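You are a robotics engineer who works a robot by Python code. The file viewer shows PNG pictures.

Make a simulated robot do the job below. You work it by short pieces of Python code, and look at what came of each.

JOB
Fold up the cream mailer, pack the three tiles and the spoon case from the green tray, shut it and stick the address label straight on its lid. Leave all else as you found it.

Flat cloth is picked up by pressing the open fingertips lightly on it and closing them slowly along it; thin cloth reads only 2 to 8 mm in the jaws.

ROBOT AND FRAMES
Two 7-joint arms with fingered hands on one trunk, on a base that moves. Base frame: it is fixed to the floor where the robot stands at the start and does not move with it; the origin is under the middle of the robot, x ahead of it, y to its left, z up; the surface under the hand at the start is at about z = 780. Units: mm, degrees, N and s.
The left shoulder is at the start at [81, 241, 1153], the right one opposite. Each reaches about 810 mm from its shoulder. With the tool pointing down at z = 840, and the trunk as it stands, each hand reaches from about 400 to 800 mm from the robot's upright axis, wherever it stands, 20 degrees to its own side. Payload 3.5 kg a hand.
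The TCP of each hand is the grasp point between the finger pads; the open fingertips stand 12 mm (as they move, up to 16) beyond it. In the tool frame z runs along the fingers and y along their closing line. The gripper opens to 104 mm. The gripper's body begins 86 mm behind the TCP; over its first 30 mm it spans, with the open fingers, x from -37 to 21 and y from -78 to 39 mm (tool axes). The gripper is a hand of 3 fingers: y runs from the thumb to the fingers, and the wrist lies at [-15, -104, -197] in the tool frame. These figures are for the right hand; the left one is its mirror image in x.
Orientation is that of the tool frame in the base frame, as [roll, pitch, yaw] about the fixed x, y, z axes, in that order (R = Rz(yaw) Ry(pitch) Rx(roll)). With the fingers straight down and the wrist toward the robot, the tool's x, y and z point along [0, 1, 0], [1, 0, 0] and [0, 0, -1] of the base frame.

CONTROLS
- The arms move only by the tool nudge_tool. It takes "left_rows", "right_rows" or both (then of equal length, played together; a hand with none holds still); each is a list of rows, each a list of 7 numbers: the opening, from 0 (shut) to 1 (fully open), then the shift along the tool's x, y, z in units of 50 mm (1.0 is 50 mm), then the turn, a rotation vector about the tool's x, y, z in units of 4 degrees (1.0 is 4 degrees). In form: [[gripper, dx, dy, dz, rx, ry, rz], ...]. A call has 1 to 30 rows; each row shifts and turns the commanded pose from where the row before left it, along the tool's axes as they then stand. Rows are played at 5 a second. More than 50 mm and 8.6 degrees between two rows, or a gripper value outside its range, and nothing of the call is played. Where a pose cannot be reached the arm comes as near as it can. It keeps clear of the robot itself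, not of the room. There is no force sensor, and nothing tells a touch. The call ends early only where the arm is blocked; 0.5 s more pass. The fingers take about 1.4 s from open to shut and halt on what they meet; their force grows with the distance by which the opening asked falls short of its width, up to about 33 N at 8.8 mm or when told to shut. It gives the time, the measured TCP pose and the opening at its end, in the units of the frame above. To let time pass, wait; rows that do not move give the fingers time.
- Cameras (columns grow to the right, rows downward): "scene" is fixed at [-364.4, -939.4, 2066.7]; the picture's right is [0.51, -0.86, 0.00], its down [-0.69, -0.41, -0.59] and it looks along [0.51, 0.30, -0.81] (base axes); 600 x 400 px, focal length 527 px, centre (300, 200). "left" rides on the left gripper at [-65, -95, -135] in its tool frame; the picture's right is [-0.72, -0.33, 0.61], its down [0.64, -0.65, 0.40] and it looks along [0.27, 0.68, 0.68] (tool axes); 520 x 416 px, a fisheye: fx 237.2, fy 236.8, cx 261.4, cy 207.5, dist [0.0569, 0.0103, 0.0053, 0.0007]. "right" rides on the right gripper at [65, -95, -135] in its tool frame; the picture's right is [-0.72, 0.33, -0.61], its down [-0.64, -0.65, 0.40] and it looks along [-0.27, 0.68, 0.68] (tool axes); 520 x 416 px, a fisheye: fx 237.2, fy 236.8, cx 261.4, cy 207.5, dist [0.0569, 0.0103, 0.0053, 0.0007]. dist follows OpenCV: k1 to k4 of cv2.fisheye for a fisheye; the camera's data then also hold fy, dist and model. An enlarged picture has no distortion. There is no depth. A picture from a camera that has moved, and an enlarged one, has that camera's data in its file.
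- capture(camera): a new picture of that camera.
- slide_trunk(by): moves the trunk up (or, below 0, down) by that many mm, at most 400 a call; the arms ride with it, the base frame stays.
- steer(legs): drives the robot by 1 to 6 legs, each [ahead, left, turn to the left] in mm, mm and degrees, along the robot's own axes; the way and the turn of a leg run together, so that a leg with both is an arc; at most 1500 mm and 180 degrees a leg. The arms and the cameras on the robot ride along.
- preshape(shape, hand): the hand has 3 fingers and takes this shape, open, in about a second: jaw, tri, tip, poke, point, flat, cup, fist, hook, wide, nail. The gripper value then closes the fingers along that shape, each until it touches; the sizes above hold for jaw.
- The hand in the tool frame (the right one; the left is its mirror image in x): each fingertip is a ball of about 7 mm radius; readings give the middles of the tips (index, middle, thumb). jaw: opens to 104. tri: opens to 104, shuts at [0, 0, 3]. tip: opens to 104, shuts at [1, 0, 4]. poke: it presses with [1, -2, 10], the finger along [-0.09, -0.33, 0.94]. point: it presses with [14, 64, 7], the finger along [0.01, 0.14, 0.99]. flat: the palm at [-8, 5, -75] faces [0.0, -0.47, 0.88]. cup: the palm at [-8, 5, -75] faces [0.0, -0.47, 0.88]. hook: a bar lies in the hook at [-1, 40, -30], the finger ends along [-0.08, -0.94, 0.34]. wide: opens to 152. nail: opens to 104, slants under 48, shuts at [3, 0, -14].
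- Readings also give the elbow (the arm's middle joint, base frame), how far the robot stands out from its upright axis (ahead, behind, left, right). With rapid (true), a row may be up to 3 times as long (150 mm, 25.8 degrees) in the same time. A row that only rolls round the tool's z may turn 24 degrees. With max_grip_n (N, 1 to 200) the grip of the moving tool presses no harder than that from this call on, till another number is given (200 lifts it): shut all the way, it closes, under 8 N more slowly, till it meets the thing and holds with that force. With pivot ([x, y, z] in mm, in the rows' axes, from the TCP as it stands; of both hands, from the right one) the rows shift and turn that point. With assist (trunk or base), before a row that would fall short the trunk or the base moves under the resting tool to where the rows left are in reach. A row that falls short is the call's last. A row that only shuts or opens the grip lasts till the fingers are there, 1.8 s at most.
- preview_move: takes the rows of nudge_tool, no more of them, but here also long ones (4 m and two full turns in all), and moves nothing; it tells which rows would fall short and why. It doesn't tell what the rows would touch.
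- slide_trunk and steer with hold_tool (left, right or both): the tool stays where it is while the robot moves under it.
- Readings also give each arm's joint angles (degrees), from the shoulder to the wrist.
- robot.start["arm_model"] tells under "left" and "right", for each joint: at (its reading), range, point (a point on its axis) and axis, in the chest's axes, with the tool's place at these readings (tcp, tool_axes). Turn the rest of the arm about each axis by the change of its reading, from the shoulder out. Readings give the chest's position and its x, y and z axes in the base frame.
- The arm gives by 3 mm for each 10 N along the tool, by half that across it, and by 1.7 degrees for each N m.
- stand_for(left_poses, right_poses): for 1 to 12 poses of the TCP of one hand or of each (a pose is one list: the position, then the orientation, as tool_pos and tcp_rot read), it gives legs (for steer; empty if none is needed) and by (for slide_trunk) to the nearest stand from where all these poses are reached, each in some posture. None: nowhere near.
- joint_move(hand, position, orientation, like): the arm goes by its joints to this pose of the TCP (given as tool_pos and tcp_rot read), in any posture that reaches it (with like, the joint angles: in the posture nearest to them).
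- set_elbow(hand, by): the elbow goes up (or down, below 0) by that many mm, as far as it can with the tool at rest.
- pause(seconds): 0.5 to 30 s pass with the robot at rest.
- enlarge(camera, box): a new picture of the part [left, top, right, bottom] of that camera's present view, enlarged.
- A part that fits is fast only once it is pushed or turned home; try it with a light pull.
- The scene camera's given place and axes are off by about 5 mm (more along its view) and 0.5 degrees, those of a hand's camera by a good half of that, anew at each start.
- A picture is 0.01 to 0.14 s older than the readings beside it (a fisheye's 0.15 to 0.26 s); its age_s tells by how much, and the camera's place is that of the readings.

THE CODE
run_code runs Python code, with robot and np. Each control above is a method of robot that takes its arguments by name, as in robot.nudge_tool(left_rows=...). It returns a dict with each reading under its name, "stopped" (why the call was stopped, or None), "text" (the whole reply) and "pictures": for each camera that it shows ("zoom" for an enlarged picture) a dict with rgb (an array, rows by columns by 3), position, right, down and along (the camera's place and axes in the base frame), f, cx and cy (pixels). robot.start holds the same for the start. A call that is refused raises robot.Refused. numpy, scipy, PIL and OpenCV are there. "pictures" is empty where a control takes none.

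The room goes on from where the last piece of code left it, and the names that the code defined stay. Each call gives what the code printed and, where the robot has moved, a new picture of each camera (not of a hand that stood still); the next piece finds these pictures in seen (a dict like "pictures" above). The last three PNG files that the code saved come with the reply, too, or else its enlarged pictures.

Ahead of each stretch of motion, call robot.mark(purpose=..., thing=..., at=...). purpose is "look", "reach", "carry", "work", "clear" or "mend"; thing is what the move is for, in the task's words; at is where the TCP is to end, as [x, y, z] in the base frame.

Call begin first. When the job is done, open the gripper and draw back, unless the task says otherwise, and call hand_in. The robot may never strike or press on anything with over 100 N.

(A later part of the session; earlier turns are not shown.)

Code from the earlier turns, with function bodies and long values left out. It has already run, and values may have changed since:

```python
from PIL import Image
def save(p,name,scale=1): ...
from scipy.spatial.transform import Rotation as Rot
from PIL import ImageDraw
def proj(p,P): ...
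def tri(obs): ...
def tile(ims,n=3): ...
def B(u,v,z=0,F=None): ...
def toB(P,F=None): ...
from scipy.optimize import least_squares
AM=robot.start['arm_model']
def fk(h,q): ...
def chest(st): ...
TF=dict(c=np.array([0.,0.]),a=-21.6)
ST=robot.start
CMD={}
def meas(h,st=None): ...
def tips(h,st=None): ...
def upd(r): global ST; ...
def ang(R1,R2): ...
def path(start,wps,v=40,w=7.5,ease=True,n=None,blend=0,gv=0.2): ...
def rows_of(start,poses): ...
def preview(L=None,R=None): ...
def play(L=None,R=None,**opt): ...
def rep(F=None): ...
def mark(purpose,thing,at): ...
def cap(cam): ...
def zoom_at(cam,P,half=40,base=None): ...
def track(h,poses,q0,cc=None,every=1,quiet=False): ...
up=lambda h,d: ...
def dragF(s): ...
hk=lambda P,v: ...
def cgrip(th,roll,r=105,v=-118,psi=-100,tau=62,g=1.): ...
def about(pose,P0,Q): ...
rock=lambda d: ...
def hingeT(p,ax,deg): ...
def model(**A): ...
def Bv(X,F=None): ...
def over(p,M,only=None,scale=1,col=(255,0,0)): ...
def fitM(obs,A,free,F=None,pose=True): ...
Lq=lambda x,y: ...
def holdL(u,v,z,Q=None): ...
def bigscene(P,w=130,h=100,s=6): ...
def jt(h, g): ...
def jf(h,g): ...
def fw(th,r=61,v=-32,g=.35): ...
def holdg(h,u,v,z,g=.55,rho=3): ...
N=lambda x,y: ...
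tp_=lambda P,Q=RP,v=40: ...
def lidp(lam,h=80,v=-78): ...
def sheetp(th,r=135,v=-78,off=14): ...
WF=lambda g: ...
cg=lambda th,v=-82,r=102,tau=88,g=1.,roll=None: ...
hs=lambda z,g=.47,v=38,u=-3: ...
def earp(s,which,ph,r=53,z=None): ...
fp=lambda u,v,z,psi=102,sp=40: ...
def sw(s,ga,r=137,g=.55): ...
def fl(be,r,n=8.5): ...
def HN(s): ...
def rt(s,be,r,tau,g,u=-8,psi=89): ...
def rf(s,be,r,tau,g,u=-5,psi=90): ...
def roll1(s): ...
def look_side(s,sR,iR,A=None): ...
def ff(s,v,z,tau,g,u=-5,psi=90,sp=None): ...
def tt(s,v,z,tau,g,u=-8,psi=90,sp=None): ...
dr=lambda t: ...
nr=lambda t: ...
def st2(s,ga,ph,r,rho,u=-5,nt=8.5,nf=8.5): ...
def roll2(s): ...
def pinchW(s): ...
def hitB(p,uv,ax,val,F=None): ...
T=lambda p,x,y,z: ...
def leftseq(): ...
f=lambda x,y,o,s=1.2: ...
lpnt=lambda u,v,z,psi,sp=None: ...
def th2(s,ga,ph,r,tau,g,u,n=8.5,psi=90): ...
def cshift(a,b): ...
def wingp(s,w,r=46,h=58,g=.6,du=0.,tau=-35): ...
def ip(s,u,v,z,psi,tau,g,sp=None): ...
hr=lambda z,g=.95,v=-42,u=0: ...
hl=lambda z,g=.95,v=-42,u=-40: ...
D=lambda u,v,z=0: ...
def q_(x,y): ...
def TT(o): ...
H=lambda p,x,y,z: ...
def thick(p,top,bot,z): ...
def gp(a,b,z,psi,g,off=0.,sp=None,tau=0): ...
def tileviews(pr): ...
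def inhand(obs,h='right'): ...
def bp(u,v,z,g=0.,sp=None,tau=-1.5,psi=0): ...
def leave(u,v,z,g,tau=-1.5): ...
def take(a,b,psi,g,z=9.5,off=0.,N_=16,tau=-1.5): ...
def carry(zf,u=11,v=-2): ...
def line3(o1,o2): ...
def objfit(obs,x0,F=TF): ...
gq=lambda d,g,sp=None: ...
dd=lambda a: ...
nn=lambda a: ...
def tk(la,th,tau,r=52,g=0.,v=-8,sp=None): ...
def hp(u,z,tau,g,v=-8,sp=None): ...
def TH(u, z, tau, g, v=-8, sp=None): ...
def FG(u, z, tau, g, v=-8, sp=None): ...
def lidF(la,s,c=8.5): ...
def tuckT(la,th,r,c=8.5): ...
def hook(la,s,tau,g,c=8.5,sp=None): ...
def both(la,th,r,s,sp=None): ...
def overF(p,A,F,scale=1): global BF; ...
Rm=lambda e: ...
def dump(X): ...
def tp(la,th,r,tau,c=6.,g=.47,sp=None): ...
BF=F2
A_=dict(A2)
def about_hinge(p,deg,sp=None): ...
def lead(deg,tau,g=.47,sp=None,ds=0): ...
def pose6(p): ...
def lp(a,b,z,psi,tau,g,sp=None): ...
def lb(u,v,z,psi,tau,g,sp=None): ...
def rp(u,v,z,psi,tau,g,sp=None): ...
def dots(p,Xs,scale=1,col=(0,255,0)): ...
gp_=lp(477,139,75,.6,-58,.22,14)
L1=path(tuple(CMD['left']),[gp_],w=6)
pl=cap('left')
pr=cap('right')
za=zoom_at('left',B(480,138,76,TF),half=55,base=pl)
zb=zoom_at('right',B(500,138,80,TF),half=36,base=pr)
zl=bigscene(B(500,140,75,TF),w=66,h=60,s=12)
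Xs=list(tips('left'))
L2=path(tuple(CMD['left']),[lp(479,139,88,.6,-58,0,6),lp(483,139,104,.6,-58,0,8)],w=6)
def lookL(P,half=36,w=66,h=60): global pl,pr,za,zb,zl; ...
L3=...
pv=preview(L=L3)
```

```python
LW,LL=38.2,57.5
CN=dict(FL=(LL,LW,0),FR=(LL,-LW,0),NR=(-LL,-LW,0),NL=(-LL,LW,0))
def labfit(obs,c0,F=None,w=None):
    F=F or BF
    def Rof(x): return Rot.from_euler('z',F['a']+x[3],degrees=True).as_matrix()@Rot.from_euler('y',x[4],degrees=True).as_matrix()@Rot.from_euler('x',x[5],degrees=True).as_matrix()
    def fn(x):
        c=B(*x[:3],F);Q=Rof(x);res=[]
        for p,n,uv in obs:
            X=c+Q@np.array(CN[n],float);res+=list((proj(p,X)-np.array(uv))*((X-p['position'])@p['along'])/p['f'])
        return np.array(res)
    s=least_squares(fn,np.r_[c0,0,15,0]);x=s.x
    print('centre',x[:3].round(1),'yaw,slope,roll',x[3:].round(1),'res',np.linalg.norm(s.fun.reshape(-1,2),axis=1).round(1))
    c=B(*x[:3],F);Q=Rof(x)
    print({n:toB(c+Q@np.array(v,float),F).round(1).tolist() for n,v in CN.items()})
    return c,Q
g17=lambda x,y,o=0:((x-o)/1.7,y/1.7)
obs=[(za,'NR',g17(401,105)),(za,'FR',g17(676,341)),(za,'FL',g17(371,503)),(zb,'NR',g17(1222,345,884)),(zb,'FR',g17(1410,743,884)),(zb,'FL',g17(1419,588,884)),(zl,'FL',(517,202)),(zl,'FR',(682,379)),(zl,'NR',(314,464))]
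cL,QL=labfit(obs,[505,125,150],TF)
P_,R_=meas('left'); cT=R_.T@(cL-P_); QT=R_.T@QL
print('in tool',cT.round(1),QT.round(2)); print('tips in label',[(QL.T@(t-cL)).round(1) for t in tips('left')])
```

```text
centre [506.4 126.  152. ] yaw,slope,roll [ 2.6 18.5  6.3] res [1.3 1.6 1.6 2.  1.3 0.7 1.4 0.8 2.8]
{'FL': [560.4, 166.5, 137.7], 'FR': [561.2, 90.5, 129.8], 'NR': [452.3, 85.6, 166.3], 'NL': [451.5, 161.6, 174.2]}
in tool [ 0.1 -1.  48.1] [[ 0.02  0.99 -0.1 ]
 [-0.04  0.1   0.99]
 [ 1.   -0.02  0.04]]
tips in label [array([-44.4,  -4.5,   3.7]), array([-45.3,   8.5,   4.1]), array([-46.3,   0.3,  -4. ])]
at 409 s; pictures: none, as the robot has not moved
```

```python
zs=bigscene(B(0,0,60),w=132,h=120,s=12); 
print(zs['rgb'].shape)
save(np.asarray(zs['rgb']),'a.png')
zb2=zoom_at('right',B(0,0,60),half=105,base=pr); save(over(zb2,model(**A_),only=['lid','sL','sR'],scale=2),'b.png')
ZL=76.5
def labpose(far_u,v,zf,slope,yaw=0,roll=0,g=0.,sp=None):
    Q=Rot.from_euler('z',BF['a']+yaw,degrees=True).as_matrix()@Rot.from_euler('y',slope,degrees=True).as_matrix()@Rot.from_euler('x',roll,degrees=True).as_matrix()
    c=B(far_u,v,zf)-Q@np.array([LL,0,0]); Rh=Q@QT.T
    o=(c-Rh@cT,Rh,g); return o+(sp,) if sp else o
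hov=labpose(57.5,-20.5,ZL+25,19); plc=labpose(57.5,-20.5,ZL,18); wd=(plc[0]+D(-40,10,5),plc[1],.2)
print(toB(plc[0]),toB(plc[0]+plc[1]@np.array([15,-104,-197])))
s=robot.stand_for(left_poses=[pose6(p) for p in (hov,plc,wd)],right_poses=[pose6(rp(u,-20,85,80,-3,.3)) for u in (45,45,-45)]);print(s and s['text'])
```

```text
(1440, 1584, 3)
[-43.24905931 -19.70298597 108.17150126] [-261.17409659  -12.00930171   60.21855192]
legs: [[0.0, 75.0, 0.0]]
by: 0.0
at 409 s; pictures: scene, a.png, b.png
```

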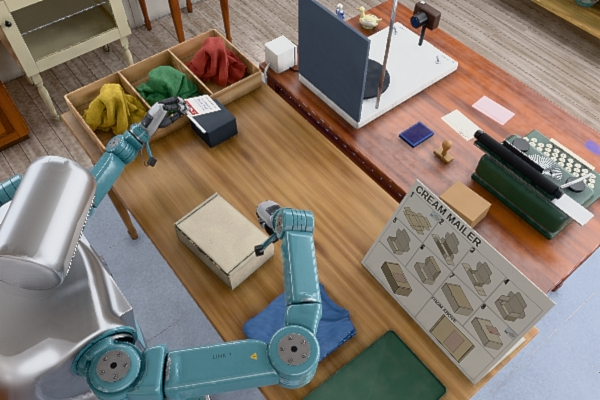

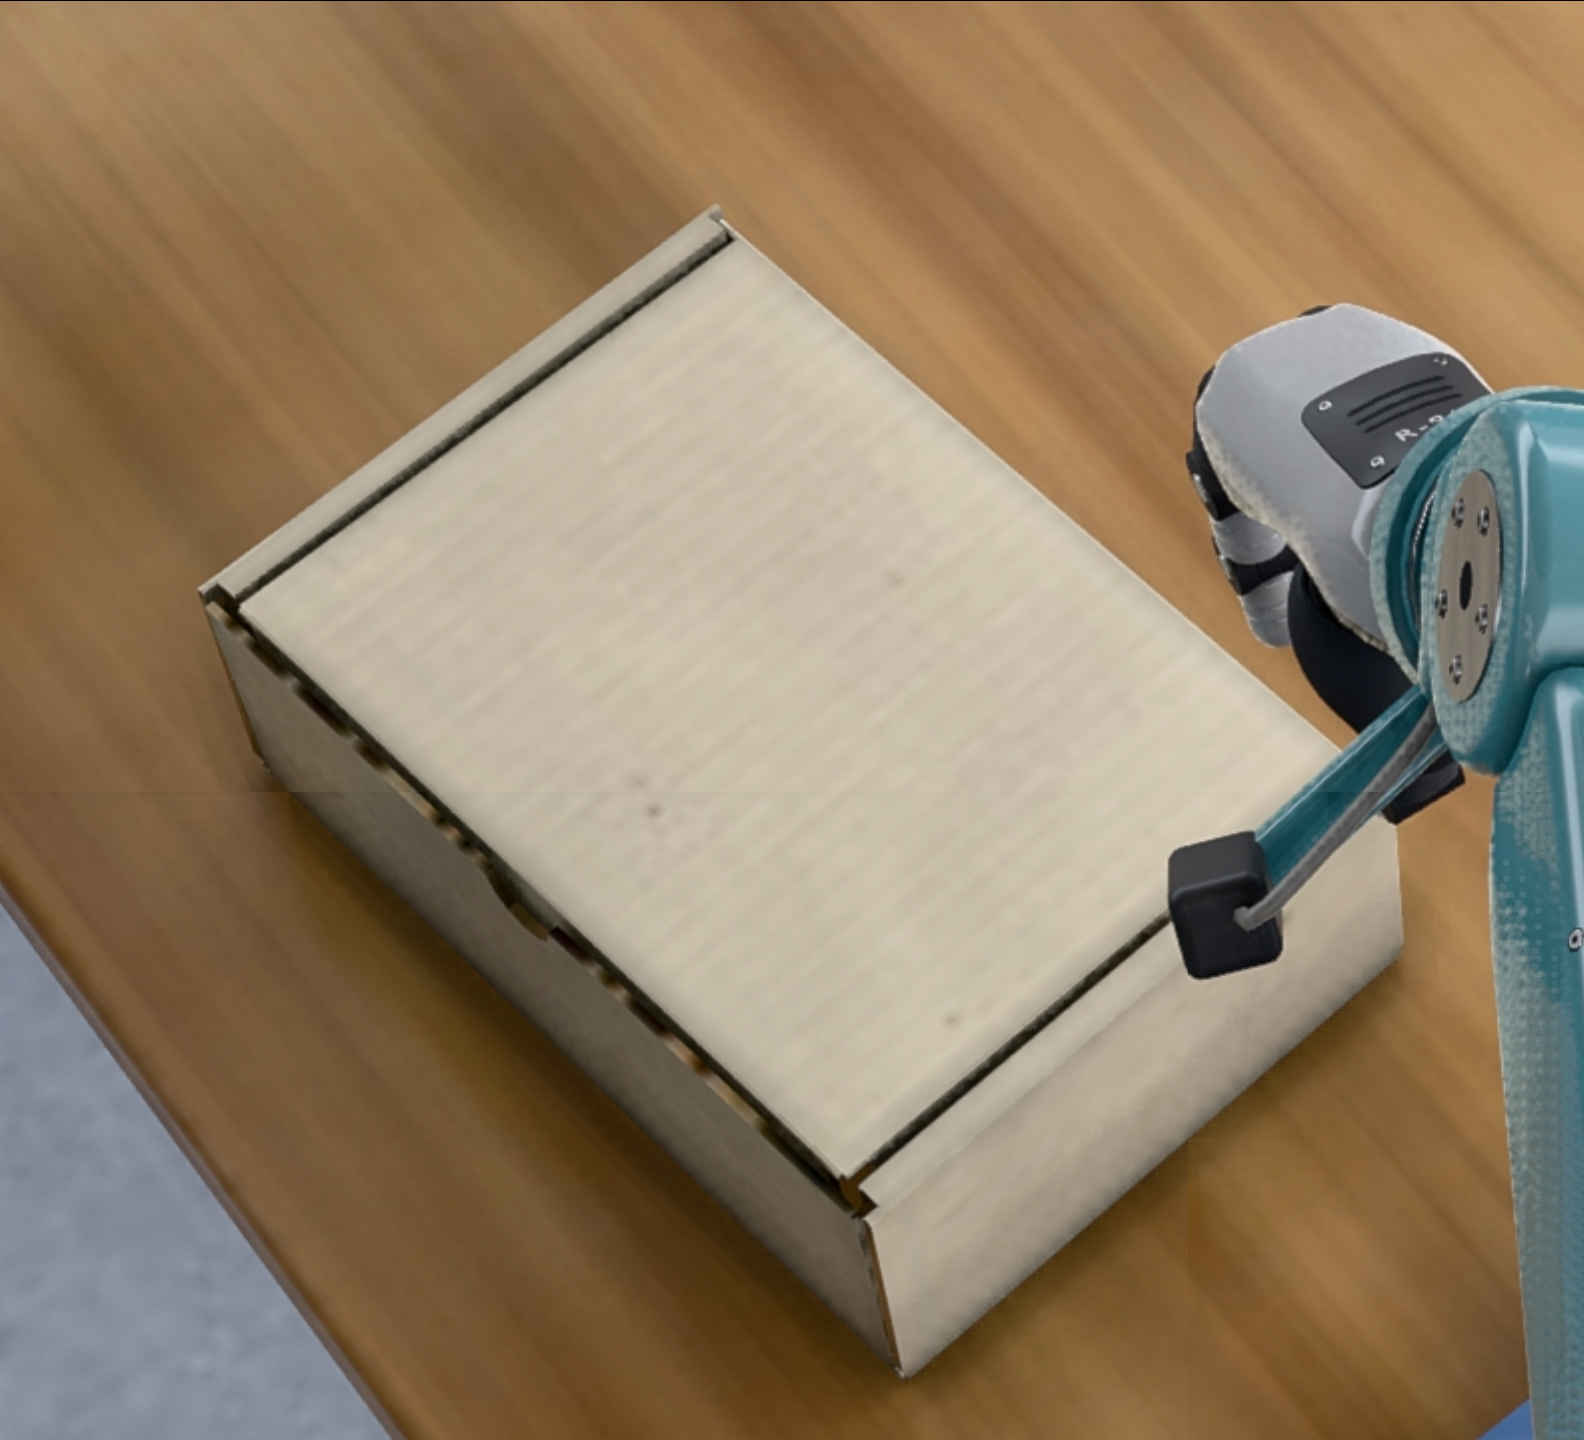

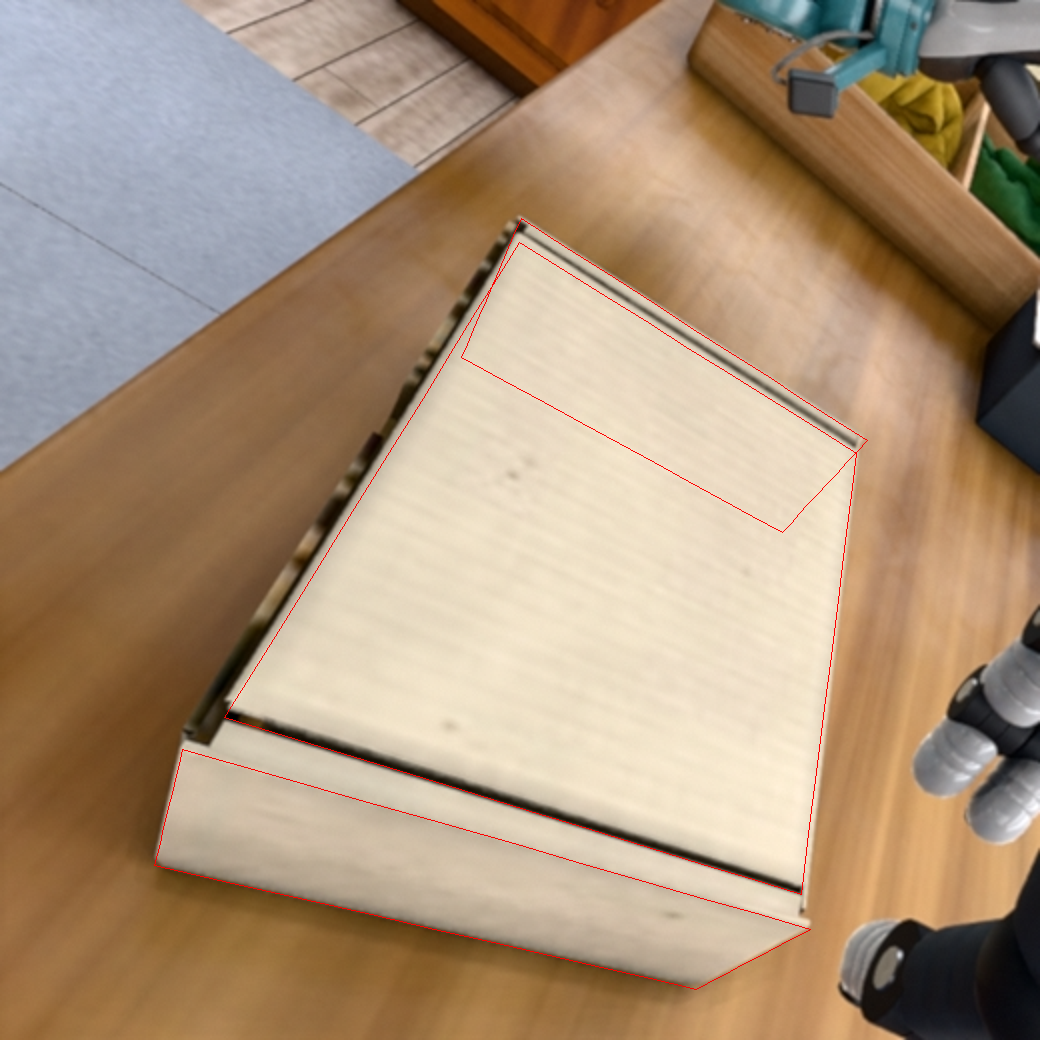

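```python
pts={'lidFL':((240,610),(522,232)),'lidFR':((843,1178),(226,702)),'lidBL':((738,240),(856,450)),'spot1':((654,811),(513,474)),'spot2':((952,1020),(450,725)),'spot3':((897,579),(746,572)),'wFL':((200,588),(519,216)),'wFR':((872,1213),(182,742)),'wBL':((717,204),(864,440)),'botFR':((905,1378),(157,864)),'botBR':((1402,950),(695,988))}
for n,(a_,b_) in pts.items():
    X,e=tri([(zs,*a_),(zb2,b_[0]/2,b_[1]/2)]);print(n,toB(X).round(1),e)
for n,uv in dict(FL=(240,610),FR=(843,1178),BL=(738,240),Bmid=(1340,750),Rmid=(1165,912),Rn=(860,1168)).items(): print(n,hitB(zs,uv,2,78.5).round(1))
```

```text
lidFL [-75.4 104.2  81.1] [0.2, 0.2]
lidFR [ -75.3 -106.2   83.7] [0.7, 0.7]
lidBL [ 74.3 106.2  77. ] [0.7, 0.7]
spot1 [-44.6  -6.9  83.6] [0.3, 0.3]
spot2 [-34.1 -95.8  87.3] [0.5, 0.5]
spot3 [34.7  2.6 81.5] [1.0, 1.0]
wFL [-78.3 116.7  78.3] [0.8, 0.8]
wFR [ -77.6 -119.1   87.4] [0.5, 0.5]
wBL [ 79.  119.8  74.4] [0.5, 0.5]
botFR [ -77.3 -116.8    4.7] [0.4, 0.4]
botBR [  80.4 -113.8   -3.1] [0.5, 0.5]
FL [-74.9 105.7  78.5]
FR [ -74.  -104.5   78.5]
BL [ 74.4 105.2  78.5]
Bmid [  76.6 -102.2   78.5]
Rmid [  20.  -105.2   78.5]
Rn [ -69.8 -105.3   78.5]
at 409 s; pictures: none, as the robot has not moved
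```

```python
ZL=78.5
hov=labpose(57.5,-20.5,ZL+25,19); plc=labpose(57.5,-20.5,ZL,18); wd=(plc[0]+D(-40,10,5),plc[1],.2)
hd=np.radians(ST['robot x, y, heading'][2]); fw=np.array([np.cos(hd),np.sin(hd),0]); lf=np.array([-np.sin(hd),np.cos(hd),0])
for bk,lt in ((0,0),(60,0),(90,0),(120,0),(90,25),(60,30)):
    sh=lambda p:(p[0]+bk*fw-lt*lf,p[1],p[2])
    s=robot.stand_for(left_poses=[pose6(sh(p)) for p in (hov,plc,wd)],right_poses=[pose6(sh(rp(u,-20,85,80,-3,.3))) for u in (45,45,-45)]);print(bk,lt,s and s['text'].replace('\n',' '))
```

```text
0 0 legs: [[0.0, 75.0, 0.0]] by: 0.0
60 0 legs: [[75.0, -75.0, 0.0], [0.0, 0.0, 15.0]] by: 0.0
90 0 legs: [[0.0, 0.0, 15.0]] by: -100.0
120 0 legs: [[75.0, 0.0, 0.0], [0.0, 0.0, 15.0]] by: 0.0
90 25 legs: [[75.0, 75.0, 0.0]] by: 0.0
60 30 legs: [[75.0, -75.0, 0.0], [0.0, 0.0, 15.0]] by: 0.0
at 409 s; pictures: scene
```

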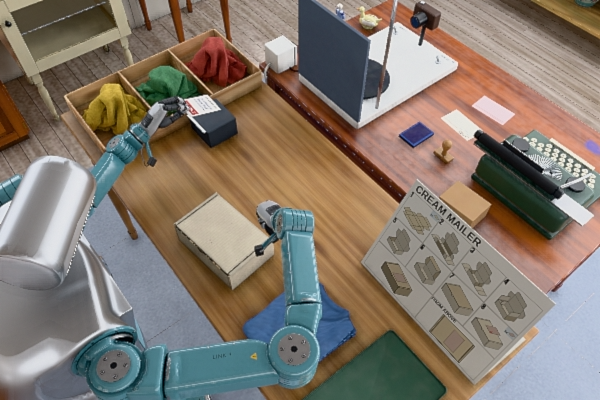

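```python
for bk,lt in ((0,0),(40,0),(80,0),(0,75),(40,75),(40,40),(70,70)):
    sh=lambda p:(p[0]+bk*fw-lt*lf,p[1],p[2])
    t=lambda s:(s and s['text'].replace('\n',' ').replace('legs: ','').replace('by: ',''))
    print(bk,lt,'L',[t(robot.stand_for(left_poses=[pose6(sh(p))])) for p in (hov,plc,wd)],'R',[t(robot.stand_for(right_poses=[pose6(sh(rp(45,-20,85,ps,-3,.3)))])) for ps in (90,60)])
```

```text
0 0 L ['[] 0.0', '[] 0.0', '[] 0.0'] R ['[] -100.0', '[] 0.0']
40 0 L ['[] 0.0', '[] 0.0', '[] 0.0'] R ['[[75.0, 75.0, 0.0]] 0.0', '[] -100.0']
80 0 L ['[] 0.0', '[] 0.0', '[] 0.0'] R ['[[75.0, 0.0, 0.0]] -100.0', '[[75.0, 0.0, 0.0]] 0.0']
0 75 L ['[] 0.0', '[] 0.0', '[] 0.0'] R ['[] -100.0', '[] 0.0']
40 75 L ['[] 0.0', '[] 0.0', '[] 0.0'] R ['[[75.0, 0.0, 0.0]] 0.0', '[] 0.0']
40 40 L ['[] 0.0', '[] 0.0', '[] 0.0'] R ['[[75.0, 0.0, 0.0]] 0.0', '[] -100.0']
70 70 L ['[] 0.0', '[] 0.0', '[] 0.0'] R ['[[75.0, 75.0, 0.0]] 0.0', '[] -100.0']
at 409 s; pictures: scene
```

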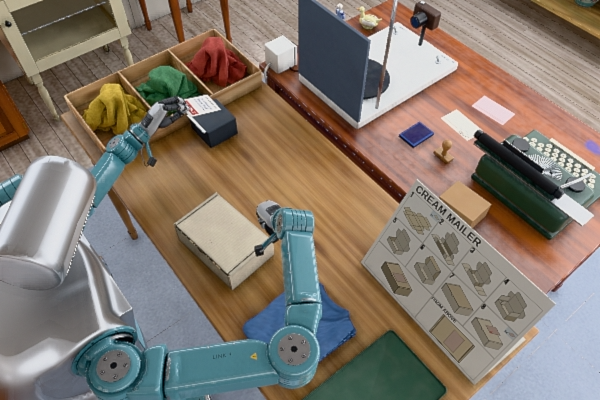

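```python
hov=labpose(57.5,-20.5,ZL+14,19)
WL=[labpose(215,230,130,19,yaw=-5),labpose(95,70,115,19,yaw=-2),hov+(25,)]
L4=path(tuple(CMD['left']),WL,v=34,w=5,blend=1.5)
for p in L4: print(toB(p[0]).round(0),toB(p[0]+p[1]@np.array([15,-104,-197])).round(0),toB(p[0]+p[1]@(cT+QT@np.array([LL,0,0]))).round(0))
track('left',L4+[plc,wd],ST['left_joint angles'],every=2)
pv=preview(L=L4+[plc,wd])
for ps in (90,70):
    Rq=path(tuple(CMD['right']),[rp(48,-60,140,ps,-3,.3),rp(45,-20,90,ps,-3,.3)],v=35)
    pv=preview(L=L4+[plc],R=[tuple(CMD['right'])]*(len(L4)+1-len(Rq))+Rq)
```

```text
[174. 355. 166.] [-41. 391. 120.] [275. 345. 133.]
[162. 330. 165.] [-54. 364. 120.] [262. 321. 133.]
[146. 300. 165.] [-70. 332. 120.] [246. 291. 132.]
[131. 270. 164.] [-86. 299. 119.] [230. 261. 131.]
[114. 241. 163.] [-104.  268.  119.] [213. 232. 129.]
[ 95. 213. 161.] [-122.  238.  117.] [195. 204. 127.]
[ 76. 185. 159.] [-142.  209.  114.] [176. 178. 125.]
[ 56. 158. 156.] [-162.  179.  112.] [156. 151. 123.]
[ 36. 131. 154.] [-182.  150.  109.] [136. 125. 120.]
[ 17. 104. 151.] [-201.  122.  107.] [117.  99. 118.]
[  1.  79. 148.] [-218.   94.  103.] [101.  74. 114.]
[-12.  54. 143.] [-231.   68.   99.] [ 88.  51. 110.]
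[-22.  31. 138.] [-241.   43.   94.] [ 78.  29. 105.]
[-31.   9. 133.] [-250.   19.   89.] [69.  7. 99.]
[-39. -10. 128.] [-257.   -1.   84.] [ 62. -11.  95.]
[-43. -20. 126.] [-261.  -12.   82.] [ 58. -21.  92.]
0 [13, 17, 24, 92, 131, -23, -110] 0.0 [-14.   0.  90.]
2 [7, 11, 20, 104, 129, -15, -109] 0.0 [-45. -33.  77.]
4 [1, 3, 15, 114, 126, -9, -112] 0.0 [-76. -79.  71.]
6 [-5, -10, 11, 120, 122, -11, -120] 0.0 [-107. -147.   77.]
8 [-13, -23, 6, 124, 126, -17, -135] 0.0 [-140. -216.  105.]
10 [-22, -23, -6, 124, 155, -19, -172] 3.3 [-177. -222.  123.]
12 [-26, -23, -11, 122, 153, -22, -172] 23.8 [-194. -224.  133.]
14 [-28, -23, -15, 120, 151, -24, -172] 41.8 [-202. -226.  138.]
16 [-27, -23, -14, 115, 152, -29, -172] 47.2 [-199. -225.  136.]
17 [-36, -23, -15, 119, 151, -34, -172] 45.1 [-234. -226.  162.]
preview: left hand would fall short: row 7, 8, 9, 10, 11, 12, 13, 14, 15, 16, 17 (row 7: the arm would meet the robot's body; short by 22.0 mm and 0.0 degrees; another posture of the arm reaches the last pose; with assist the robot looks for a place from which the rows are in reach)
left fingertips at the last pose, as now bent (base frame): [[129.0, -362.0, 900.0], [132.0, -348.0, 900.0], [126.0, -356.0, 892.0]]
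preview: left hand would fall short: row 7, 8, 9, 10, 11, 12, 13, 14, 15, 16, 17 (row 7: the arm would meet the robot's body; short by 22.0 mm and 0.0 degrees; another posture of the arm reaches the last pose; with assist the robot looks for a place from which the rows are in reach)
left fingertips at the last pose, as now bent (base frame): [[165.0, -381.0, 894.0], [168.0, -367.0, 895.0], [162.0, -375.0, 887.0]]
right fingertips at the last pose, as now bent (base frame): [[246.0, -373.0, 872.0], [262.0, -377.0, 872.0], [240.0, -419.0, 871.0]]
preview: left hand would fall short: row 7, 8, 9, 10, 11, 12, 13, 14, 15, 16, 17 (row 7: the arm would meet the robot's body; short by 22.0 mm and 0.0 degrees; another posture of the arm reaches the last pose; with assist the robot looks for a place from which the rows are in reach)
left fingertips at the last pose, as now bent (base frame): [[165.0, -381.0, 894.0], [168.0, -367.0, 895.0], [162.0, -375.0, 887.0]]
right fingertips at the last pose, as now bent (base frame): [[254.0, -374.0, 872.0], [268.0, -384.0, 872.0], [233.0, -416.0, 871.0]]
at 409 s; pictures: scene
```

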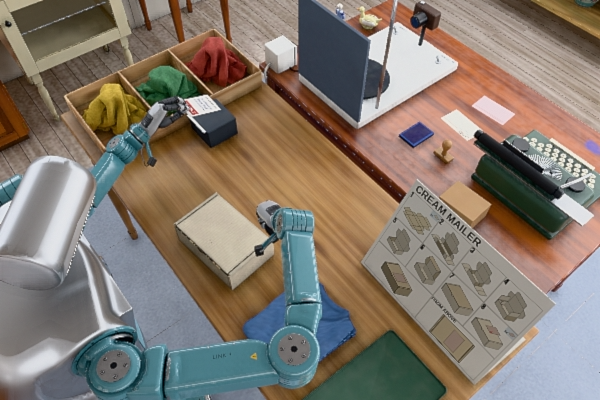

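```python
c_,C_=chest(ST); lo,hi=np.array(AM['left']['range']).T; print(AM['left']['range'])
def ik_all(h,p,n=120,seed=0,wide=0):
    rng=np.random.default_rng(seed);lo,hi=np.array(AM[h]['range']).T;lo=lo-wide;hi=hi+wide;out=[]
    for _ in range(n):
        def fn(q):
            pp,r,_=fk(h,q);return np.r_[c_+C_@pp-p[0],200*Rot.from_matrix(p[1].T@C_@r).as_rotvec()]
        s=least_squares(fn,rng.uniform(lo,hi),bounds=(lo,hi),max_nfev=60)
        if np.linalg.norm(s.fun)<.5: out.append((s.x,toB(c_+C_@fk(h,s.x)[2][3],TF)))
    return out
for nm,p in (('plc',plc),('now',tuple(CMD['left']))):
    sol=ik_all('left',p,70)
    sol.sort(key=lambda s:(s[0][5]>0,s[1][2]))
    print(nm); last=None
    for q,e in sol:
        if last is None or np.abs(q-last).max()>12: print(q.round().astype(int).tolist(),e.round()); last=q
```

```text
[[-66.0, 170.0], [-23.0, 147.0], [-147.0, 147.0], [2.0, 144.0], [-164.0, 164.0], [-115.0, 115.0], [-172.0, 172.0]]
plc
[-1, 7, -53, 106, -116, -64, 103] [-96. -86.  72.]
[14, 15, -70, 106, -102, -80, 97] [-27. -48.  75.]
[-8, 2, -46, 106, -125, -56, 108] [-127. -113.   78.]
[18, 16, -74, 106, -99, -85, 96] [ -8. -42.  79.]
[-12, -4, -40, 106, -135, -50, 115] [-149. -139.   87.]
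[26, 18, -83, 106, -93, -93, 95] [ 27. -35.  89.]
[-16, -8, -35, 106, -143, -46, 121] [-163. -162.   96.]
[36, 18, -95, 106, -86, -104, 95] [ 73. -34. 107.]
[4, 10, -59, 106, 69, 69, -80] [-73. -70.  71.]
[-6, 3, -47, 106, 57, 57, -73] [-121. -107.   76.]
[20, 17, -77, 106, 83, 87, -84] [  3. -39.  82.]
[-23, -20, -26, 106, 13, 39, -40] [-185. -216.  124.]
[47, 16, -106, 106, 102, 114, -83] [115. -42. 129.]
[-24, -22, -24, 106, 8, 39, -36] [-187. -226.  130.]
now
[19, 12, 33, 89, 115, -32, -100] [ 13. -23.  88.]
[13, 23, 20, 89, 146, -21, -120] [-16.  29. 101.]
[11, 28, 16, 88, 164, -19, -134] [-23.  48. 110.]
[9, 39, 4, 88, -149, -21, -171] [-33.  93. 140.]
[9, 50, -8, 88, -120, -29, 169] [-31. 129. 176.]
[25, 67, -43, 88, -93, -49, 160] [ -3. 171. 248.]
[85, -4, 123, 88, 33, -104, -121] [232. -96. 280.]
[47, 72, -73, 88, -84, -58, 161] [ 20. 179. 282.]
[79, 71, -114, 88, -75, -69, 163] [ 50. 178. 318.]
[96, 6, 140, 88, 13, -110, -136] [240. -49. 332.]
[101, 64, -147, 88, -65, -80, 167] [ 87. 166. 350.]
[15, 19, 25, 88, -47, 24, 69] [-7. 11. 95.]
[13, 24, 20, 89, -31, 21, 58] [-17.  31. 102.]
[10, 30, 13, 89, -5, 19, 38] [-27.  58. 116.]
[9, 36, 8, 89, 19, 19, 18] [-32.  80. 130.]
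[11, 54, -14, 89, 68, 33, -15] [-27. 141. 192.]
[17, 63, -30, 89, 81, 43, -19] [-14. 162. 227.]
[40, 71, -64, 89, 94, 56, -20] [ 13. 178. 274.]
[65, 73, -97, 89, 101, 64, -18] [ 36. 180. 303.]
[93, 68, -135, 89, 111, 75, -15] [ 71. 173. 337.]
at 409 s; pictures: none, as the robot has not moved
```

```python
def ik_near(h,p,q0,wq=.02):
    lo,hi=np.array(AM[h]['range']).T
    def fn(q):
        pp,r,_=fk(h,q);return np.r_[c_+C_@pp-p[0],200*Rot.from_matrix(p[1].T@C_@r).as_rotvec(),wq*(q-q0)]
    return least_squares(fn,np.array(q0,float),bounds=(lo,hi)).x
hov2=labpose(62,-5,ZL+40,19)
qn=np.array(ST['left_joint angles'])
for ql in ([4,10,-59,106,69,69,-80],[-4,6,-48,106,58,58,-73]):
    qh=ik_near('left',hov2,ql);print(qh.round())
    for t in np.linspace(0,1,11):
        pp,r_,J=fk('left',qn+(qh-qn)*t);P=c_+C_@pp;Rr=C_@r_
        cs=np.array([toB(P+Rr@(cT+QT@np.array(v,float)),TF) for v in CN.values()])
        print(round(t,1),'tcp',toB(P,TF).round(),'label c',cs.mean(0).round(),'minz',cs[:,2].min().round(),'wrist',toB(P+Rr@np.array([15,-104,-197]),TF).round(),'cam',toB(P+Rr@np.array([-65,-95,-135]),TF).round(),'elbow',toB(c_+C_@J[3],TF).round(),'ang',round(ang(Rr,hov2[1])))
    s=robot.stand_for(left_poses=[pose6(hov2)]);print(s['text'])
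```

```text
[  3.  12. -57. 117.  74.  65. -89.]
0.0 tcp [462. 125. 167.] label c [508. 126. 153.] minz 131.0 wrist [243. 136. 122.] cam [307.  57. 114.] elbow [-6. 12. 95.] ang 9
0.1 tcp [477.  78. 136.] label c [521.  80. 117.] minz 89.0 wrist [255.  90. 114.] cam [318.  12.  97.] elbow [-11.   4.  92.] ang 12
0.2 tcp [484.  31. 111.] label c [526.  34.  88.] minz 55.0 wrist [261.  42. 106.] cam [322. -35.  81.] elbow [-15.  -3.  88.] ang 15
0.3 tcp [482. -16.  92.] label c [524. -12.  68.] minz 31.0 wrist [259.  -8.  98.] cam [320. -83.  68.] elbow [-21. -11.  85.] ang 18
0.4 tcp [473. -62.  81.] label c [514. -57.  56.] minz 17.0 wrist [250. -57.  91.] cam [ 311. -131.   57.] elbow [-27. -18.  82.] ang 20
0.5 tcp [ 458. -108.   77.] label c [ 499. -102.   53.] minz 14.0 wrist [ 234. -106.   86.] cam [ 297. -178.   52.] elbow [-34. -26.  80.] ang 20
0.6 tcp [ 435. -151.   81.] label c [ 477. -144.   58.] minz 20.0 wrist [ 212. -152.   84.] cam [ 276. -224.   51.] elbow [-42. -34.  77.] ang 19
0.7 tcp [ 407. -191.   92.] label c [ 450. -184.   70.] minz 35.0 wrist [ 184. -195.   85.] cam [ 251. -266.   56.] elbow [-50. -41.  75.] ang 16
0.8 tcp [ 373. -225.  108.] label c [ 417. -219.   89.] minz 58.0 wrist [ 151. -233.   89.] cam [ 220. -305.   67.] elbow [-59. -48.  74.] ang 12
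0.9 tcp [ 335. -254.  129.] label c [ 379. -248.  112.] minz 86.0 wrist [ 114. -267.   96.] cam [ 185. -338.   84.] elbow [-68. -55.  73.] ang 7
1.0 tcp [ 292. -273.  152.] label c [ 337. -268.  137.] minz 118.0 wrist [  74. -294.  108.] cam [ 147. -365.  107.] elbow [-78. -61.  73.] ang 0
legs: []
by: 0.0
[ -7.   4. -46. 117.  64.  52. -83.]
0.0 tcp [462. 125. 167.] label c [508. 126. 153.] minz 131.0 wrist [243. 136. 122.] cam [307.  57. 114.] elbow [-6. 12. 95.] ang 9
0.1 tcp [471.  79. 127.] label c [515.  80. 108.] minz 78.0 wrist [249.  91. 108.] cam [311.  12.  90.] elbow [-16.   1.  90.] ang 12
0.2 tcp [472.  32.  94.] label c [514.  34.  71.] minz 36.0 wrist [249.  44.  94.] cam [309. -34.  68.] elbow [-26. -10.  85.] ang 16
0.3 tcp [466. -14.  69.] label c [507. -11.  44.] minz 6.0 wrist [243.  -4.  82.] cam [302. -80.  51.] elbow [-36. -22.  81.] ang 19
0.4 tcp [454. -60.  54.] label c [494. -56.  28.] minz -12.0 wrist [232. -52.  73.] cam [ 290. -127.   38.] elbow [-48. -33.  77.] ang 21
0.5 tcp [ 437. -105.   49.] label c [ 477. -100.   23.] minz -18.0 wrist [215. -99.  68.] cam [ 274. -173.   32.] elbow [-60. -45.  75.] ang 21
0.6 tcp [ 416. -148.   53.] label c [ 457. -142.   28.] minz -11.0 wrist [ 193. -145.   66.] cam [ 255. -218.   32.] elbow [-73. -56.  73.] ang 20
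0.7 tcp [ 391. -188.   67.] label c [ 432. -182.   44.] minz 7.0 wrist [ 167. -188.   69.] cam [ 231. -261.   39.] elbow [-86. -68.  73.] ang 17
0.8 tcp [ 361. -223.   89.] label c [ 404. -218.   68.] minz 36.0 wrist [ 138. -228.   77.] cam [ 205. -300.   54.] elbow [-99. -79.  73.] ang 13
0.9 tcp [ 328. -252.  118.] label c [ 372. -247.  100.] minz 74.0 wrist [ 107. -263.   90.] cam [ 177. -336.   77.] elbow [-113.  -90.   75.] ang 7
1.0 tcp [ 292. -273.  152.] label c [ 337. -268.  137.] minz 118.0 wrist [  74. -294.  108.] cam [ 147. -365.  107.] elbow [-127. -101.   78.] ang 0
legs: []
by: 0.0
at 409 s; pictures: scene
```

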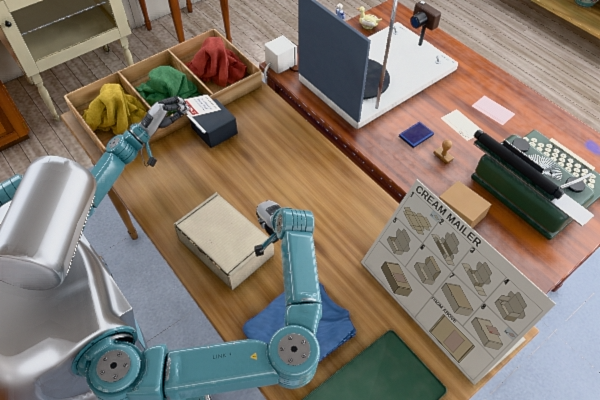

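```python
def sweep(q0,q1,n=13,pr_=False):
    mz=1e9;mb=-1e9;dev=0;Ps=[]
    for t in np.linspace(0,1,n):
        pp,r_,J=fk('left',q0+(q1-q0)*t);P=c_+C_@pp;Rr=C_@r_
        cs=np.array([toB(P+Rr@(cT+QT@np.array(v,float)),TF) for v in CN.values()])
        w_=toB(P+Rr@np.array([15,-104,-197]),TF);cam=toB(P+Rr@np.array([-65,-95,-135]),TF)
        mz=min(mz,cs[:,2].min(),cam[2]+10);mb=max(mb,w_[1]);dev=max(dev,ang(Rr,CMD['left'][1]));Ps.append(toB(P,TF))
        if pr_: print(round(t,2),'tcp',toB(P,TF).round(),'minz',cs[:,2].min().round(),'wrist',w_.round(),'cam',cam.round(),'elbow',toB(c_+C_@J[3],TF).round(),'ang',round(ang(Rr,CMD['left'][1])))
    Ps=np.array(Ps);return mz,mb,dev,np.linalg.norm(np.diff(Ps,axis=0),axis=1).sum()/np.linalg.norm(Ps[-1]-Ps[0])
res_=[]
for (fu,fv,fz) in ((230,260,150),(200,200,150),(160,130,150),(130,80,150),(200,200,180),(160,130,180),(100,40,170)):
  for yaw in (-5,-20):
    p=labpose(fu,fv,fz,19,yaw=yaw)
    for q2 in (20,32,45,58):
        q0=np.array([10,q2,-25,110,70,35,-50.])
        def fn(q):
            pp,r,_=fk('left',q);return np.r_[c_+C_@pp-p[0],200*Rot.from_matrix(p[1].T@C_@r).as_rotvec(),1.*(q[1]-q2)]
        s=least_squares(fn,q0,bounds=(lo,hi))
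        if np.linalg.norm(s.fun)<1 and s.x[5]>0:
            m=sweep(qn,s.x);res_.append((m,(fu,fv,fz,yaw),s.x));print((fu,fv,fz,yaw),s.x.round().astype(int).tolist(),np.round(m,2))
```

```text
(230, 260, 150, -5) [1, 20, 9, 113, 69, 7, -42] [ 93.34 136.05   9.23   1.18]
(230, 260, 150, -5) [0, 32, 0, 113, 88, 19, -54] [100.87 136.05   9.01   1.12]
(230, 260, 150, -5) [2, 45, -11, 113, 95, 33, -53] [107.79 136.05   9.69   1.1 ]
(230, 260, 150, -5) [9, 58, -27, 113, 102, 48, -50] [122.46 136.05   9.4    1.24]
(230, 260, 150, -20) [6, 20, 22, 102, -54, 25, 89] [ 66.4  136.05  20.91   3.06]
(230, 260, 150, -20) [2, 32, 12, 102, -16, 17, 59] [ 64.26 136.05  17.82   2.35]
(230, 260, 150, -20) [0, 45, 2, 102, 36, 20, 15] [ 76.52 136.05  14.76   1.74]
(230, 260, 150, -20) [2, 58, -11, 102, 65, 31, -6] [ 89.71 136.05  14.61   1.44]
(200, 200, 150, -5) [-2, 20, -2, 121, 92, 17, -72] [ 99.78 136.05   7.11   1.08]
(200, 200, 150, -5) [-1, 32, -11, 121, 97, 30, -69] [105.4  136.05   7.97   1.07]
(200, 200, 150, -5) [4, 45, -23, 121, 101, 44, -66] [118.37 136.05   8.25   1.1 ]
(200, 200, 150, -5) [18, 58, -44, 120, 106, 60, -61] [123.52 136.05   6.94   1.31]
(200, 200, 150, -20) [-1, 20, 13, 113, -45, 14, 78] [ 58.39 136.05  17.6    1.51]
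(200, 200, 150, -20) [-3, 32, 5, 113, 25, 11, 15] [ 73.95 136.05  14.61   1.2 ]
(200, 200, 150, -20) [-3, 45, -5, 113, 67, 21, -21] [ 93.24 136.05  14.61   1.09]
(200, 200, 150, -20) [1, 58, -18, 113, 82, 35, -28] [108.35 136.05  14.61   1.08]
(160, 130, 150, -5) [-4, 20, -17, 126, 93, 30, -82] [ 89.31 136.05   8.39   1.09]
(160, 130, 150, -5) [2, 32, -27, 126, 97, 44, -80] [104.58 136.05   8.54   1.09]
(160, 130, 150, -5) [13, 45, -44, 126, 102, 61, -76] [123.52 136.05   7.65   1.17]
(160, 130, 150, -20) [-7, 20, 1, 124, 26, 5, 0] [ 66.97 136.05  14.61   1.11]
(160, 130, 150, -20) [-6, 32, -7, 124, 76, 16, -45] [ 94.33 136.05  14.61   1.05]
(160, 130, 150, -20) [-3, 45, -18, 124, 88, 30, -50] [108.48 136.05  14.61   1.05]
(160, 130, 150, -20) [8, 58, -35, 124, 94, 46, -50] [123.52 136.05  14.61   1.13]
(130, 80, 150, -5) [-2, 20, -30, 128, 89, 40, -86] [ 79.65 136.05  10.09   1.11]
(130, 80, 150, -5) [8, 32, -43, 128, 95, 56, -85] [106.09 136.05   9.38   1.13]
(130, 80, 150, -5) [35, 45, -76, 128, 105, 83, -81] [123.52 136.05   6.1    1.34]
(130, 80, 150, -20) [-9, 20, -10, 129, 77, 11, -58] [ 82.41 136.05  14.61   1.07]
(130, 80, 150, -20) [-6, 32, -18, 129, 88, 24, -64] [ 96.4  136.05  14.61   1.06]
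(130, 80, 150, -20) [2, 45, -32, 129, 94, 40, -64] [116.51 136.05  14.61   1.08]
(130, 80, 150, -20) [22, 58, -58, 129, 99, 59, -61] [123.52 136.05  14.61   1.25]
(200, 200, 180, -5) [-1, 20, -1, 125, 115, 17, -94] [123.52 136.05   6.1    1.03]
(200, 200, 180, -5) [0, 32, -8, 125, 109, 29, -82] [123.52 136.05   6.1    1.04]
(200, 200, 180, -5) [4, 45, -19, 125, 109, 42, -74] [123.52 136.05   6.1    1.09]
(200, 200, 180, -5) [15, 58, -36, 125, 111, 57, -67] [123.52 136.05   6.1    1.25]
(200, 200, 180, -20) [-2, 32, 7, 118, 21, 5, 19] [ 91.02 136.05  14.61   1.13]
(200, 200, 180, -20) [-3, 45, -1, 118, 78, 17, -30] [116.53 136.05  14.61   1.02]
(200, 200, 180, -20) [-1, 58, -12, 118, 89, 31, -34] [123.52 136.05  14.61   1.04]
(160, 130, 180, -5) [-2, 20, -16, 131, 105, 30, -95] [117.53 136.05   6.1    1.07]
(160, 130, 180, -5) [3, 32, -26, 131, 105, 43, -89] [123.52 136.05   6.67   1.08]
(160, 130, 180, -5) [14, 45, -41, 131, 108, 59, -83] [123.52 136.05   6.3    1.17]
(160, 130, 180, -5) [55, 58, -90, 131, 116, 88, -71] [123.52 136.05   7.14   1.74]
(160, 130, 180, -20) [-6, 20, 2, 128, 162, 2, -135] [123.52 136.05  14.61   1.01]
(160, 130, 180, -20) [-5, 32, -5, 128, 100, 13, -67] [123.52 136.05  14.61   1.02]
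(160, 130, 180, -20) [-3, 45, -14, 128, 99, 27, -61] [123.52 136.05  14.61   1.04]
(160, 130, 180, -20) [5, 58, -28, 128, 101, 42, -56] [123.52 136.05  14.61   1.11]
(100, 40, 170, -5) [2, 20, -43, 132, 91, 51, -96] [ 90.31 136.05  10.68   1.13]
(100, 40, 170, -5) [19, 32, -61, 132, 98, 71, -94] [123.52 136.05   8.81   1.18]
(100, 40, 170, -20) [-10, 20, -20, 135, 96, 18, -85] [ 98.09 136.05  14.61   1.07]
(100, 40, 170, -20) [-4, 32, -29, 135, 97, 32, -81] [112.72 136.05  14.61   1.07]
(100, 40, 170, -20) [9, 45, -45, 135, 100, 49, -77] [123.52 136.05  14.61   1.12]
at 409 s; pictures: none, as the robot has not moved
```

```python
pm=labpose(160,135,168,19,yaw=-4)
def fn(q):
    pp,r,_=fk('left',q);return np.r_[c_+C_@pp-pm[0],200*Rot.from_matrix(pm[1].T@C_@r).as_rotvec(),1.*(q[1]-36)]
qm=least_squares(fn,np.array([3,32,-26,131,105,43,-89.]),bounds=(lo,hi)).x;print(qm.round());print(sweep(qn,qm,9,True))
hov=labpose(57.5,-20.5,ZL+12,19)
L5=path(pm,[labpose(110,60,122,19,yaw=-2),labpose(66,-10,100,19),hov+(12,)],v=30,w=5,blend=1)
q_end,worst=track('left',L5+[plc,wd],qm,every=2)
if worst<1:
    mark('carry','address label',hov[0])
    p6=pose6(pm)
    r=upd(robot.joint_move(hand='left',position=p6[:3],orientation=p6[3:],like=[float(x) for x in qm]))
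    CMD['left']=[pm[0],pm[1],0.]
    rep()
    pv=preview(L=L5+[plc,wd])
```

```text
[  5.  36. -31. 130. 103.  49. -84.]
0.0 tcp [462. 125. 167.] minz 131.0 wrist [243. 136. 122.] cam [307.  57. 114.] elbow [-6. 12. 95.] ang 0
0.12 tcp [473.  94. 169.] minz 127.0 wrist [252. 105. 136.] cam [316.  27. 122.] elbow [-11.  19.  97.] ang 4
0.25 tcp [477.  62. 172.] minz 125.0 wrist [256.  71. 146.] cam [319.  -6. 127.] elbow [-17.  26. 100.] ang 6
0.38 tcp [475.  28. 175.] minz 126.0 wrist [253.  36. 152.] cam [317. -40. 131.] elbow [-22.  32. 102.] ang 7
0.5 tcp [467.  -6. 178.] minz 130.0 wrist [245.  -0. 155.] cam [309. -76. 134.] elbow [-28.  39. 105.] ang 7
0.62 tcp [451. -39. 183.] minz 137.0 wrist [229. -35. 156.] cam [ 295. -110.  137.] elbow [-35.  45. 108.] ang 6
0.75 tcp [429. -69. 188.] minz 146.0 wrist [208. -67. 156.] cam [ 275. -143.  141.] elbow [-41.  52. 111.] ang 4
0.88 tcp [402. -95. 195.] minz 156.0 wrist [182. -96. 156.] cam [ 249. -172.  147.] elbow [-48.  59. 115.] ang 3
1.0 tcp [ 371. -115.  201.] minz 168.0 wrist [ 152. -120.  157.] cam [ 219. -196.  156.] elbow [-55.  65. 119.] ang 6
(np.float64(123.51524384284392), np.float64(136.05092808633034), np.float64(7.40225072754594), np.float64(1.1012146482010572))
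0 [5, 34, -32, 129, 100, 50, -84] 0.0 [-57.  57. 114.]
2 [3, 28, -39, 126, 91, 53, -84] 0.0 [-66.  24.  96.]
4 [3, 21, -46, 121, 82, 57, -84] 0.0 [-74. -13.  83.]
6 [2, 13, -53, 115, 74, 62, -85] 0.0 [-80. -53.  74.]
8 [2, 9, -56, 110, 70, 65, -83] 0.0 [-83. -74.  72.]
10 [2, 9, -57, 106, 68, 68, -79] 0.0 [-80. -75.  72.]
11 [-3, 12, -60, 111, 64, 70, -80] 0.0 [-107.  -62.   76.]
Traceback (most recent call last):
  File "code198", line 11, in <module>
    r=upd(robot.joint_move(hand='left',position=p6[:3],orientation=p6[3:],like=[float(x) for x in qm]))
          ~~~~~~~~~~~~~~~~^^^^^^^^^^^^^^^^^^^^^^^^^^^^^^^^^^^^^^^^^^^^^^^^^^^^^^^^^^^^^^^^^^^^^^^^^^^^
Refused: it found no way there; nothing moved
at 409 s; pictures: scene
```

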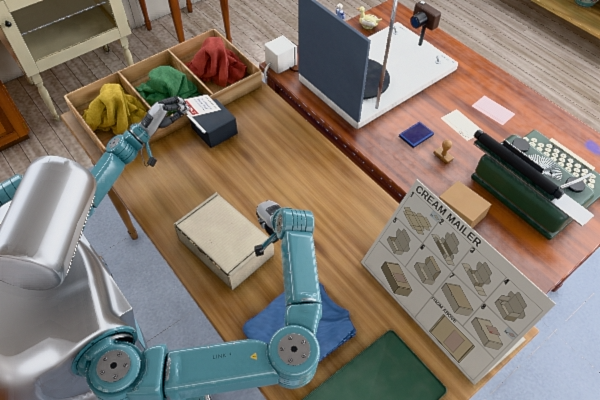

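```python
for fu,fv,fz,yaw in ((160,135,168,-4),(200,200,180,-4),(200,200,160,-4),(230,260,170,-4),(230,150,160,-4),(200,100,150,-4),(160,60,130,-2)):
    p=labpose(fu,fv,fz,19,yaw=yaw)
    s=robot.stand_for(left_poses=[pose6(p)])
    r_=robot.preview_move(left_rows=rows_of(CMD['left'],path(tuple(CMD['left']),[p],v=30,w=5)))
    print((fu,fv,fz),s and s['text'].replace('\n',' '),'|',r_['text'].split('\n')[0][:260])
print({k:v for k,v in r_.items() if k not in ('pictures',)})
```

```text
(160, 135, 168) legs: [] by: 0.0 | every row is in reach
(200, 200, 180) legs: [] by: 0.0 | every row is in reach
(200, 200, 160) legs: [] by: 0.0 | every row is in reach
(230, 260, 170) legs: [] by: 0.0 | every row is in reach
(230, 150, 160) legs: [] by: 0.0 | every row is in reach
(200, 100, 150) legs: [] by: 0.0 | left hand would fall short: row 9, 10, 11 (row 9: the arm would meet the robot's body; short by 15.0 mm and 0.0 degrees; another posture of the arm reaches the last pose; with assist the robot looks for a place from which the rows are in reach)
(160, 60, 130) legs: [] by: 0.0 | left hand would fall short: row 8, 9, 10, 11, 12, 13 (row 8: the arm would meet the robot's body; short by 12.0 mm and 0.0 degrees; another posture of the arm reaches the last pose; with assist the robot looks for a place from which the rows are in reach)
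{'stopped': None, 'text': "left hand would fall short: row 8, 9, 10, 11, 12, 13 (row 8: the arm would meet the robot's body; short by 12.0 mm and 0.0 degrees; another posture of the arm reaches the last pose; with assist the robot looks for a place from which the rows are in reach)\nleft fingertips at the last pose, as now bent (base frame): [[286.0, -325.0, 948.0], [289.0, -311.0, 949.0], [283.0, -319.0, 940.0]]", 'left hand would fall short': "row 8, 9, 10, 11, 12, 13 (row 8: the arm would meet the robot's body; short by 12.0 mm and 0.0 degrees; another posture of the arm reaches the last pose; with assist the robot looks for a place from which the rows are in reach)", 'left fingertips at the last pose, as now bent (base frame)': [[286.0, -325.0, 948.0], [289.0, -311.0, 949.0], [283.0, -319.0, 940.0]]}
at 409 s; pictures: scene
```

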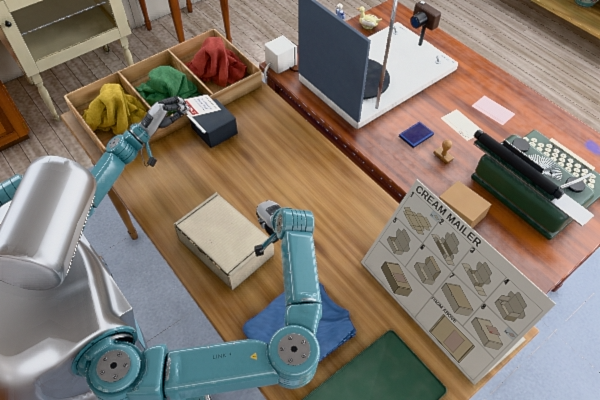

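```python
def tryroute(W,name):
    Lx=path(tuple(CMD['left']),W,v=32,w=5,blend=1.)
    r_=robot.preview_move(left_rows=rows_of(CMD['left'],Lx+[plc,wd]));print(name,len(Lx),r_['text'].split('\n')[0][:240]);return Lx
cands={}
for nm,W in dict(
 a=[labpose(160,135,168,19,yaw=-4),labpose(110,60,122,19,yaw=-2),labpose(66,-10,100,19),hov+(12,)],
 b=[labpose(200,220,185,19,yaw=-4),labpose(150,110,180,19,yaw=-2),labpose(110,30,125,19),hov+(16,)],
 c=[labpose(220,260,165,21,yaw=0),labpose(160,135,160,24,yaw=2),labpose(110,50,120,22),hov+(16,)],
 d=[labpose(220,280,150,24,yaw=3),labpose(160,135,135,26,yaw=4),labpose(100,40,108,22),hov+(16,)],
 e=[labpose(230,260,190,19,yaw=0),labpose(190,120,190,19,yaw=0),labpose(130,20,130,19),hov+(16,)]).items():
    cands[nm]=tryroute(W,nm)
```

```text
a 17 every row is in reach
b 20 every row is in reach
c 20 every row is in reach
d 19 every row is in reach
e 21 every row is in reach
at 409 s; pictures: scene
```

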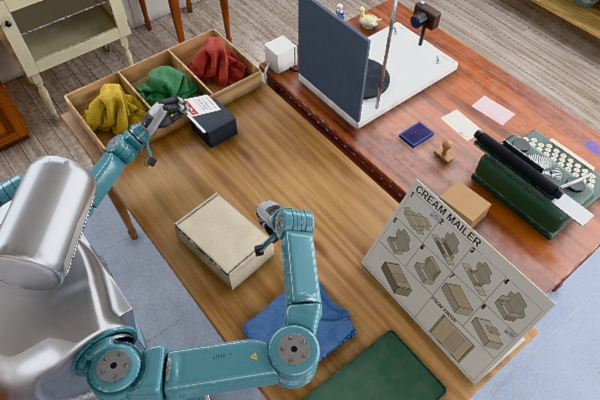

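```python
L5=cands['a']
mark('carry','address label',hov[0])
r=play(L=L5)
rep()
def lookB():
    global pl,pr,za,zb,zl
    pl=cap('left');pr=cap('right');P=B(0,-20,95)
    za=zoom_at('left',P,half=90,base=pl);zb=zoom_at('right',P,half=85,base=pr);zl=bigscene(B(0,-5,85),w=120,h=104,s=12)
    P_,R_=meas('left');Xs=[P_+R_@(cT+QT@np.array(v,float)) for v in CN.values()]
    tg=[B(a_*57.5,-20.5+b_*38.2,ZL) for a_ in (1,-1) for b_ in (1,-1)]
    def dd2(p,s): 
        q=dict(p);im=dots(p,Xs,s);im=Image.fromarray(im);d=ImageDraw.Draw(im)
        for X in tg:
            x,y=(proj(p,X)+.5)*s-.5;d.line([x-5,y,x+5,y],fill=(255,0,0));d.line([x,y-5,x,y+5],fill=(255,0,0))
        return np.array(im)
    save(tile([dd2(za,1.7),dd2(zb,1.7)],2),'a.png');save(dd2(zl,1),'b.png')
lookB()
```

```text
left tcpB [-43.4 -17.5 123.9] err [-0.7  2.2 -0. ] 0.2deg w 0.1 q [-4, 6, -50, 110, 63, 58, -80]
   tips [[-38.3, -22.9, 127.1], [-39.3, -5.1, 126.7], [-42.4, -19.4, 119.7]] tool [[-5.7, 4.0, 4.0], [12.0, 5.1, 2.8], [-1.5, -3.9, 2.1]]
right tcpB [  48.1 -138.8  180.2] err [-0.9  1.1  1.7] 0.4deg w 31.0 q [96, 37, -86, 94, 104, -53, -25]
   tips [[50.2, -114.8, 178.3], [66.6, -120.8, 178.3], [40.4, -160.4, 174.8]] tool [[6.4, 23.0, 3.9], [-11.1, 23.1, 3.9], [-0.3, -23.3, 3.4]]
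at 413 s; pictures: scene, left, a.png, b.png
```

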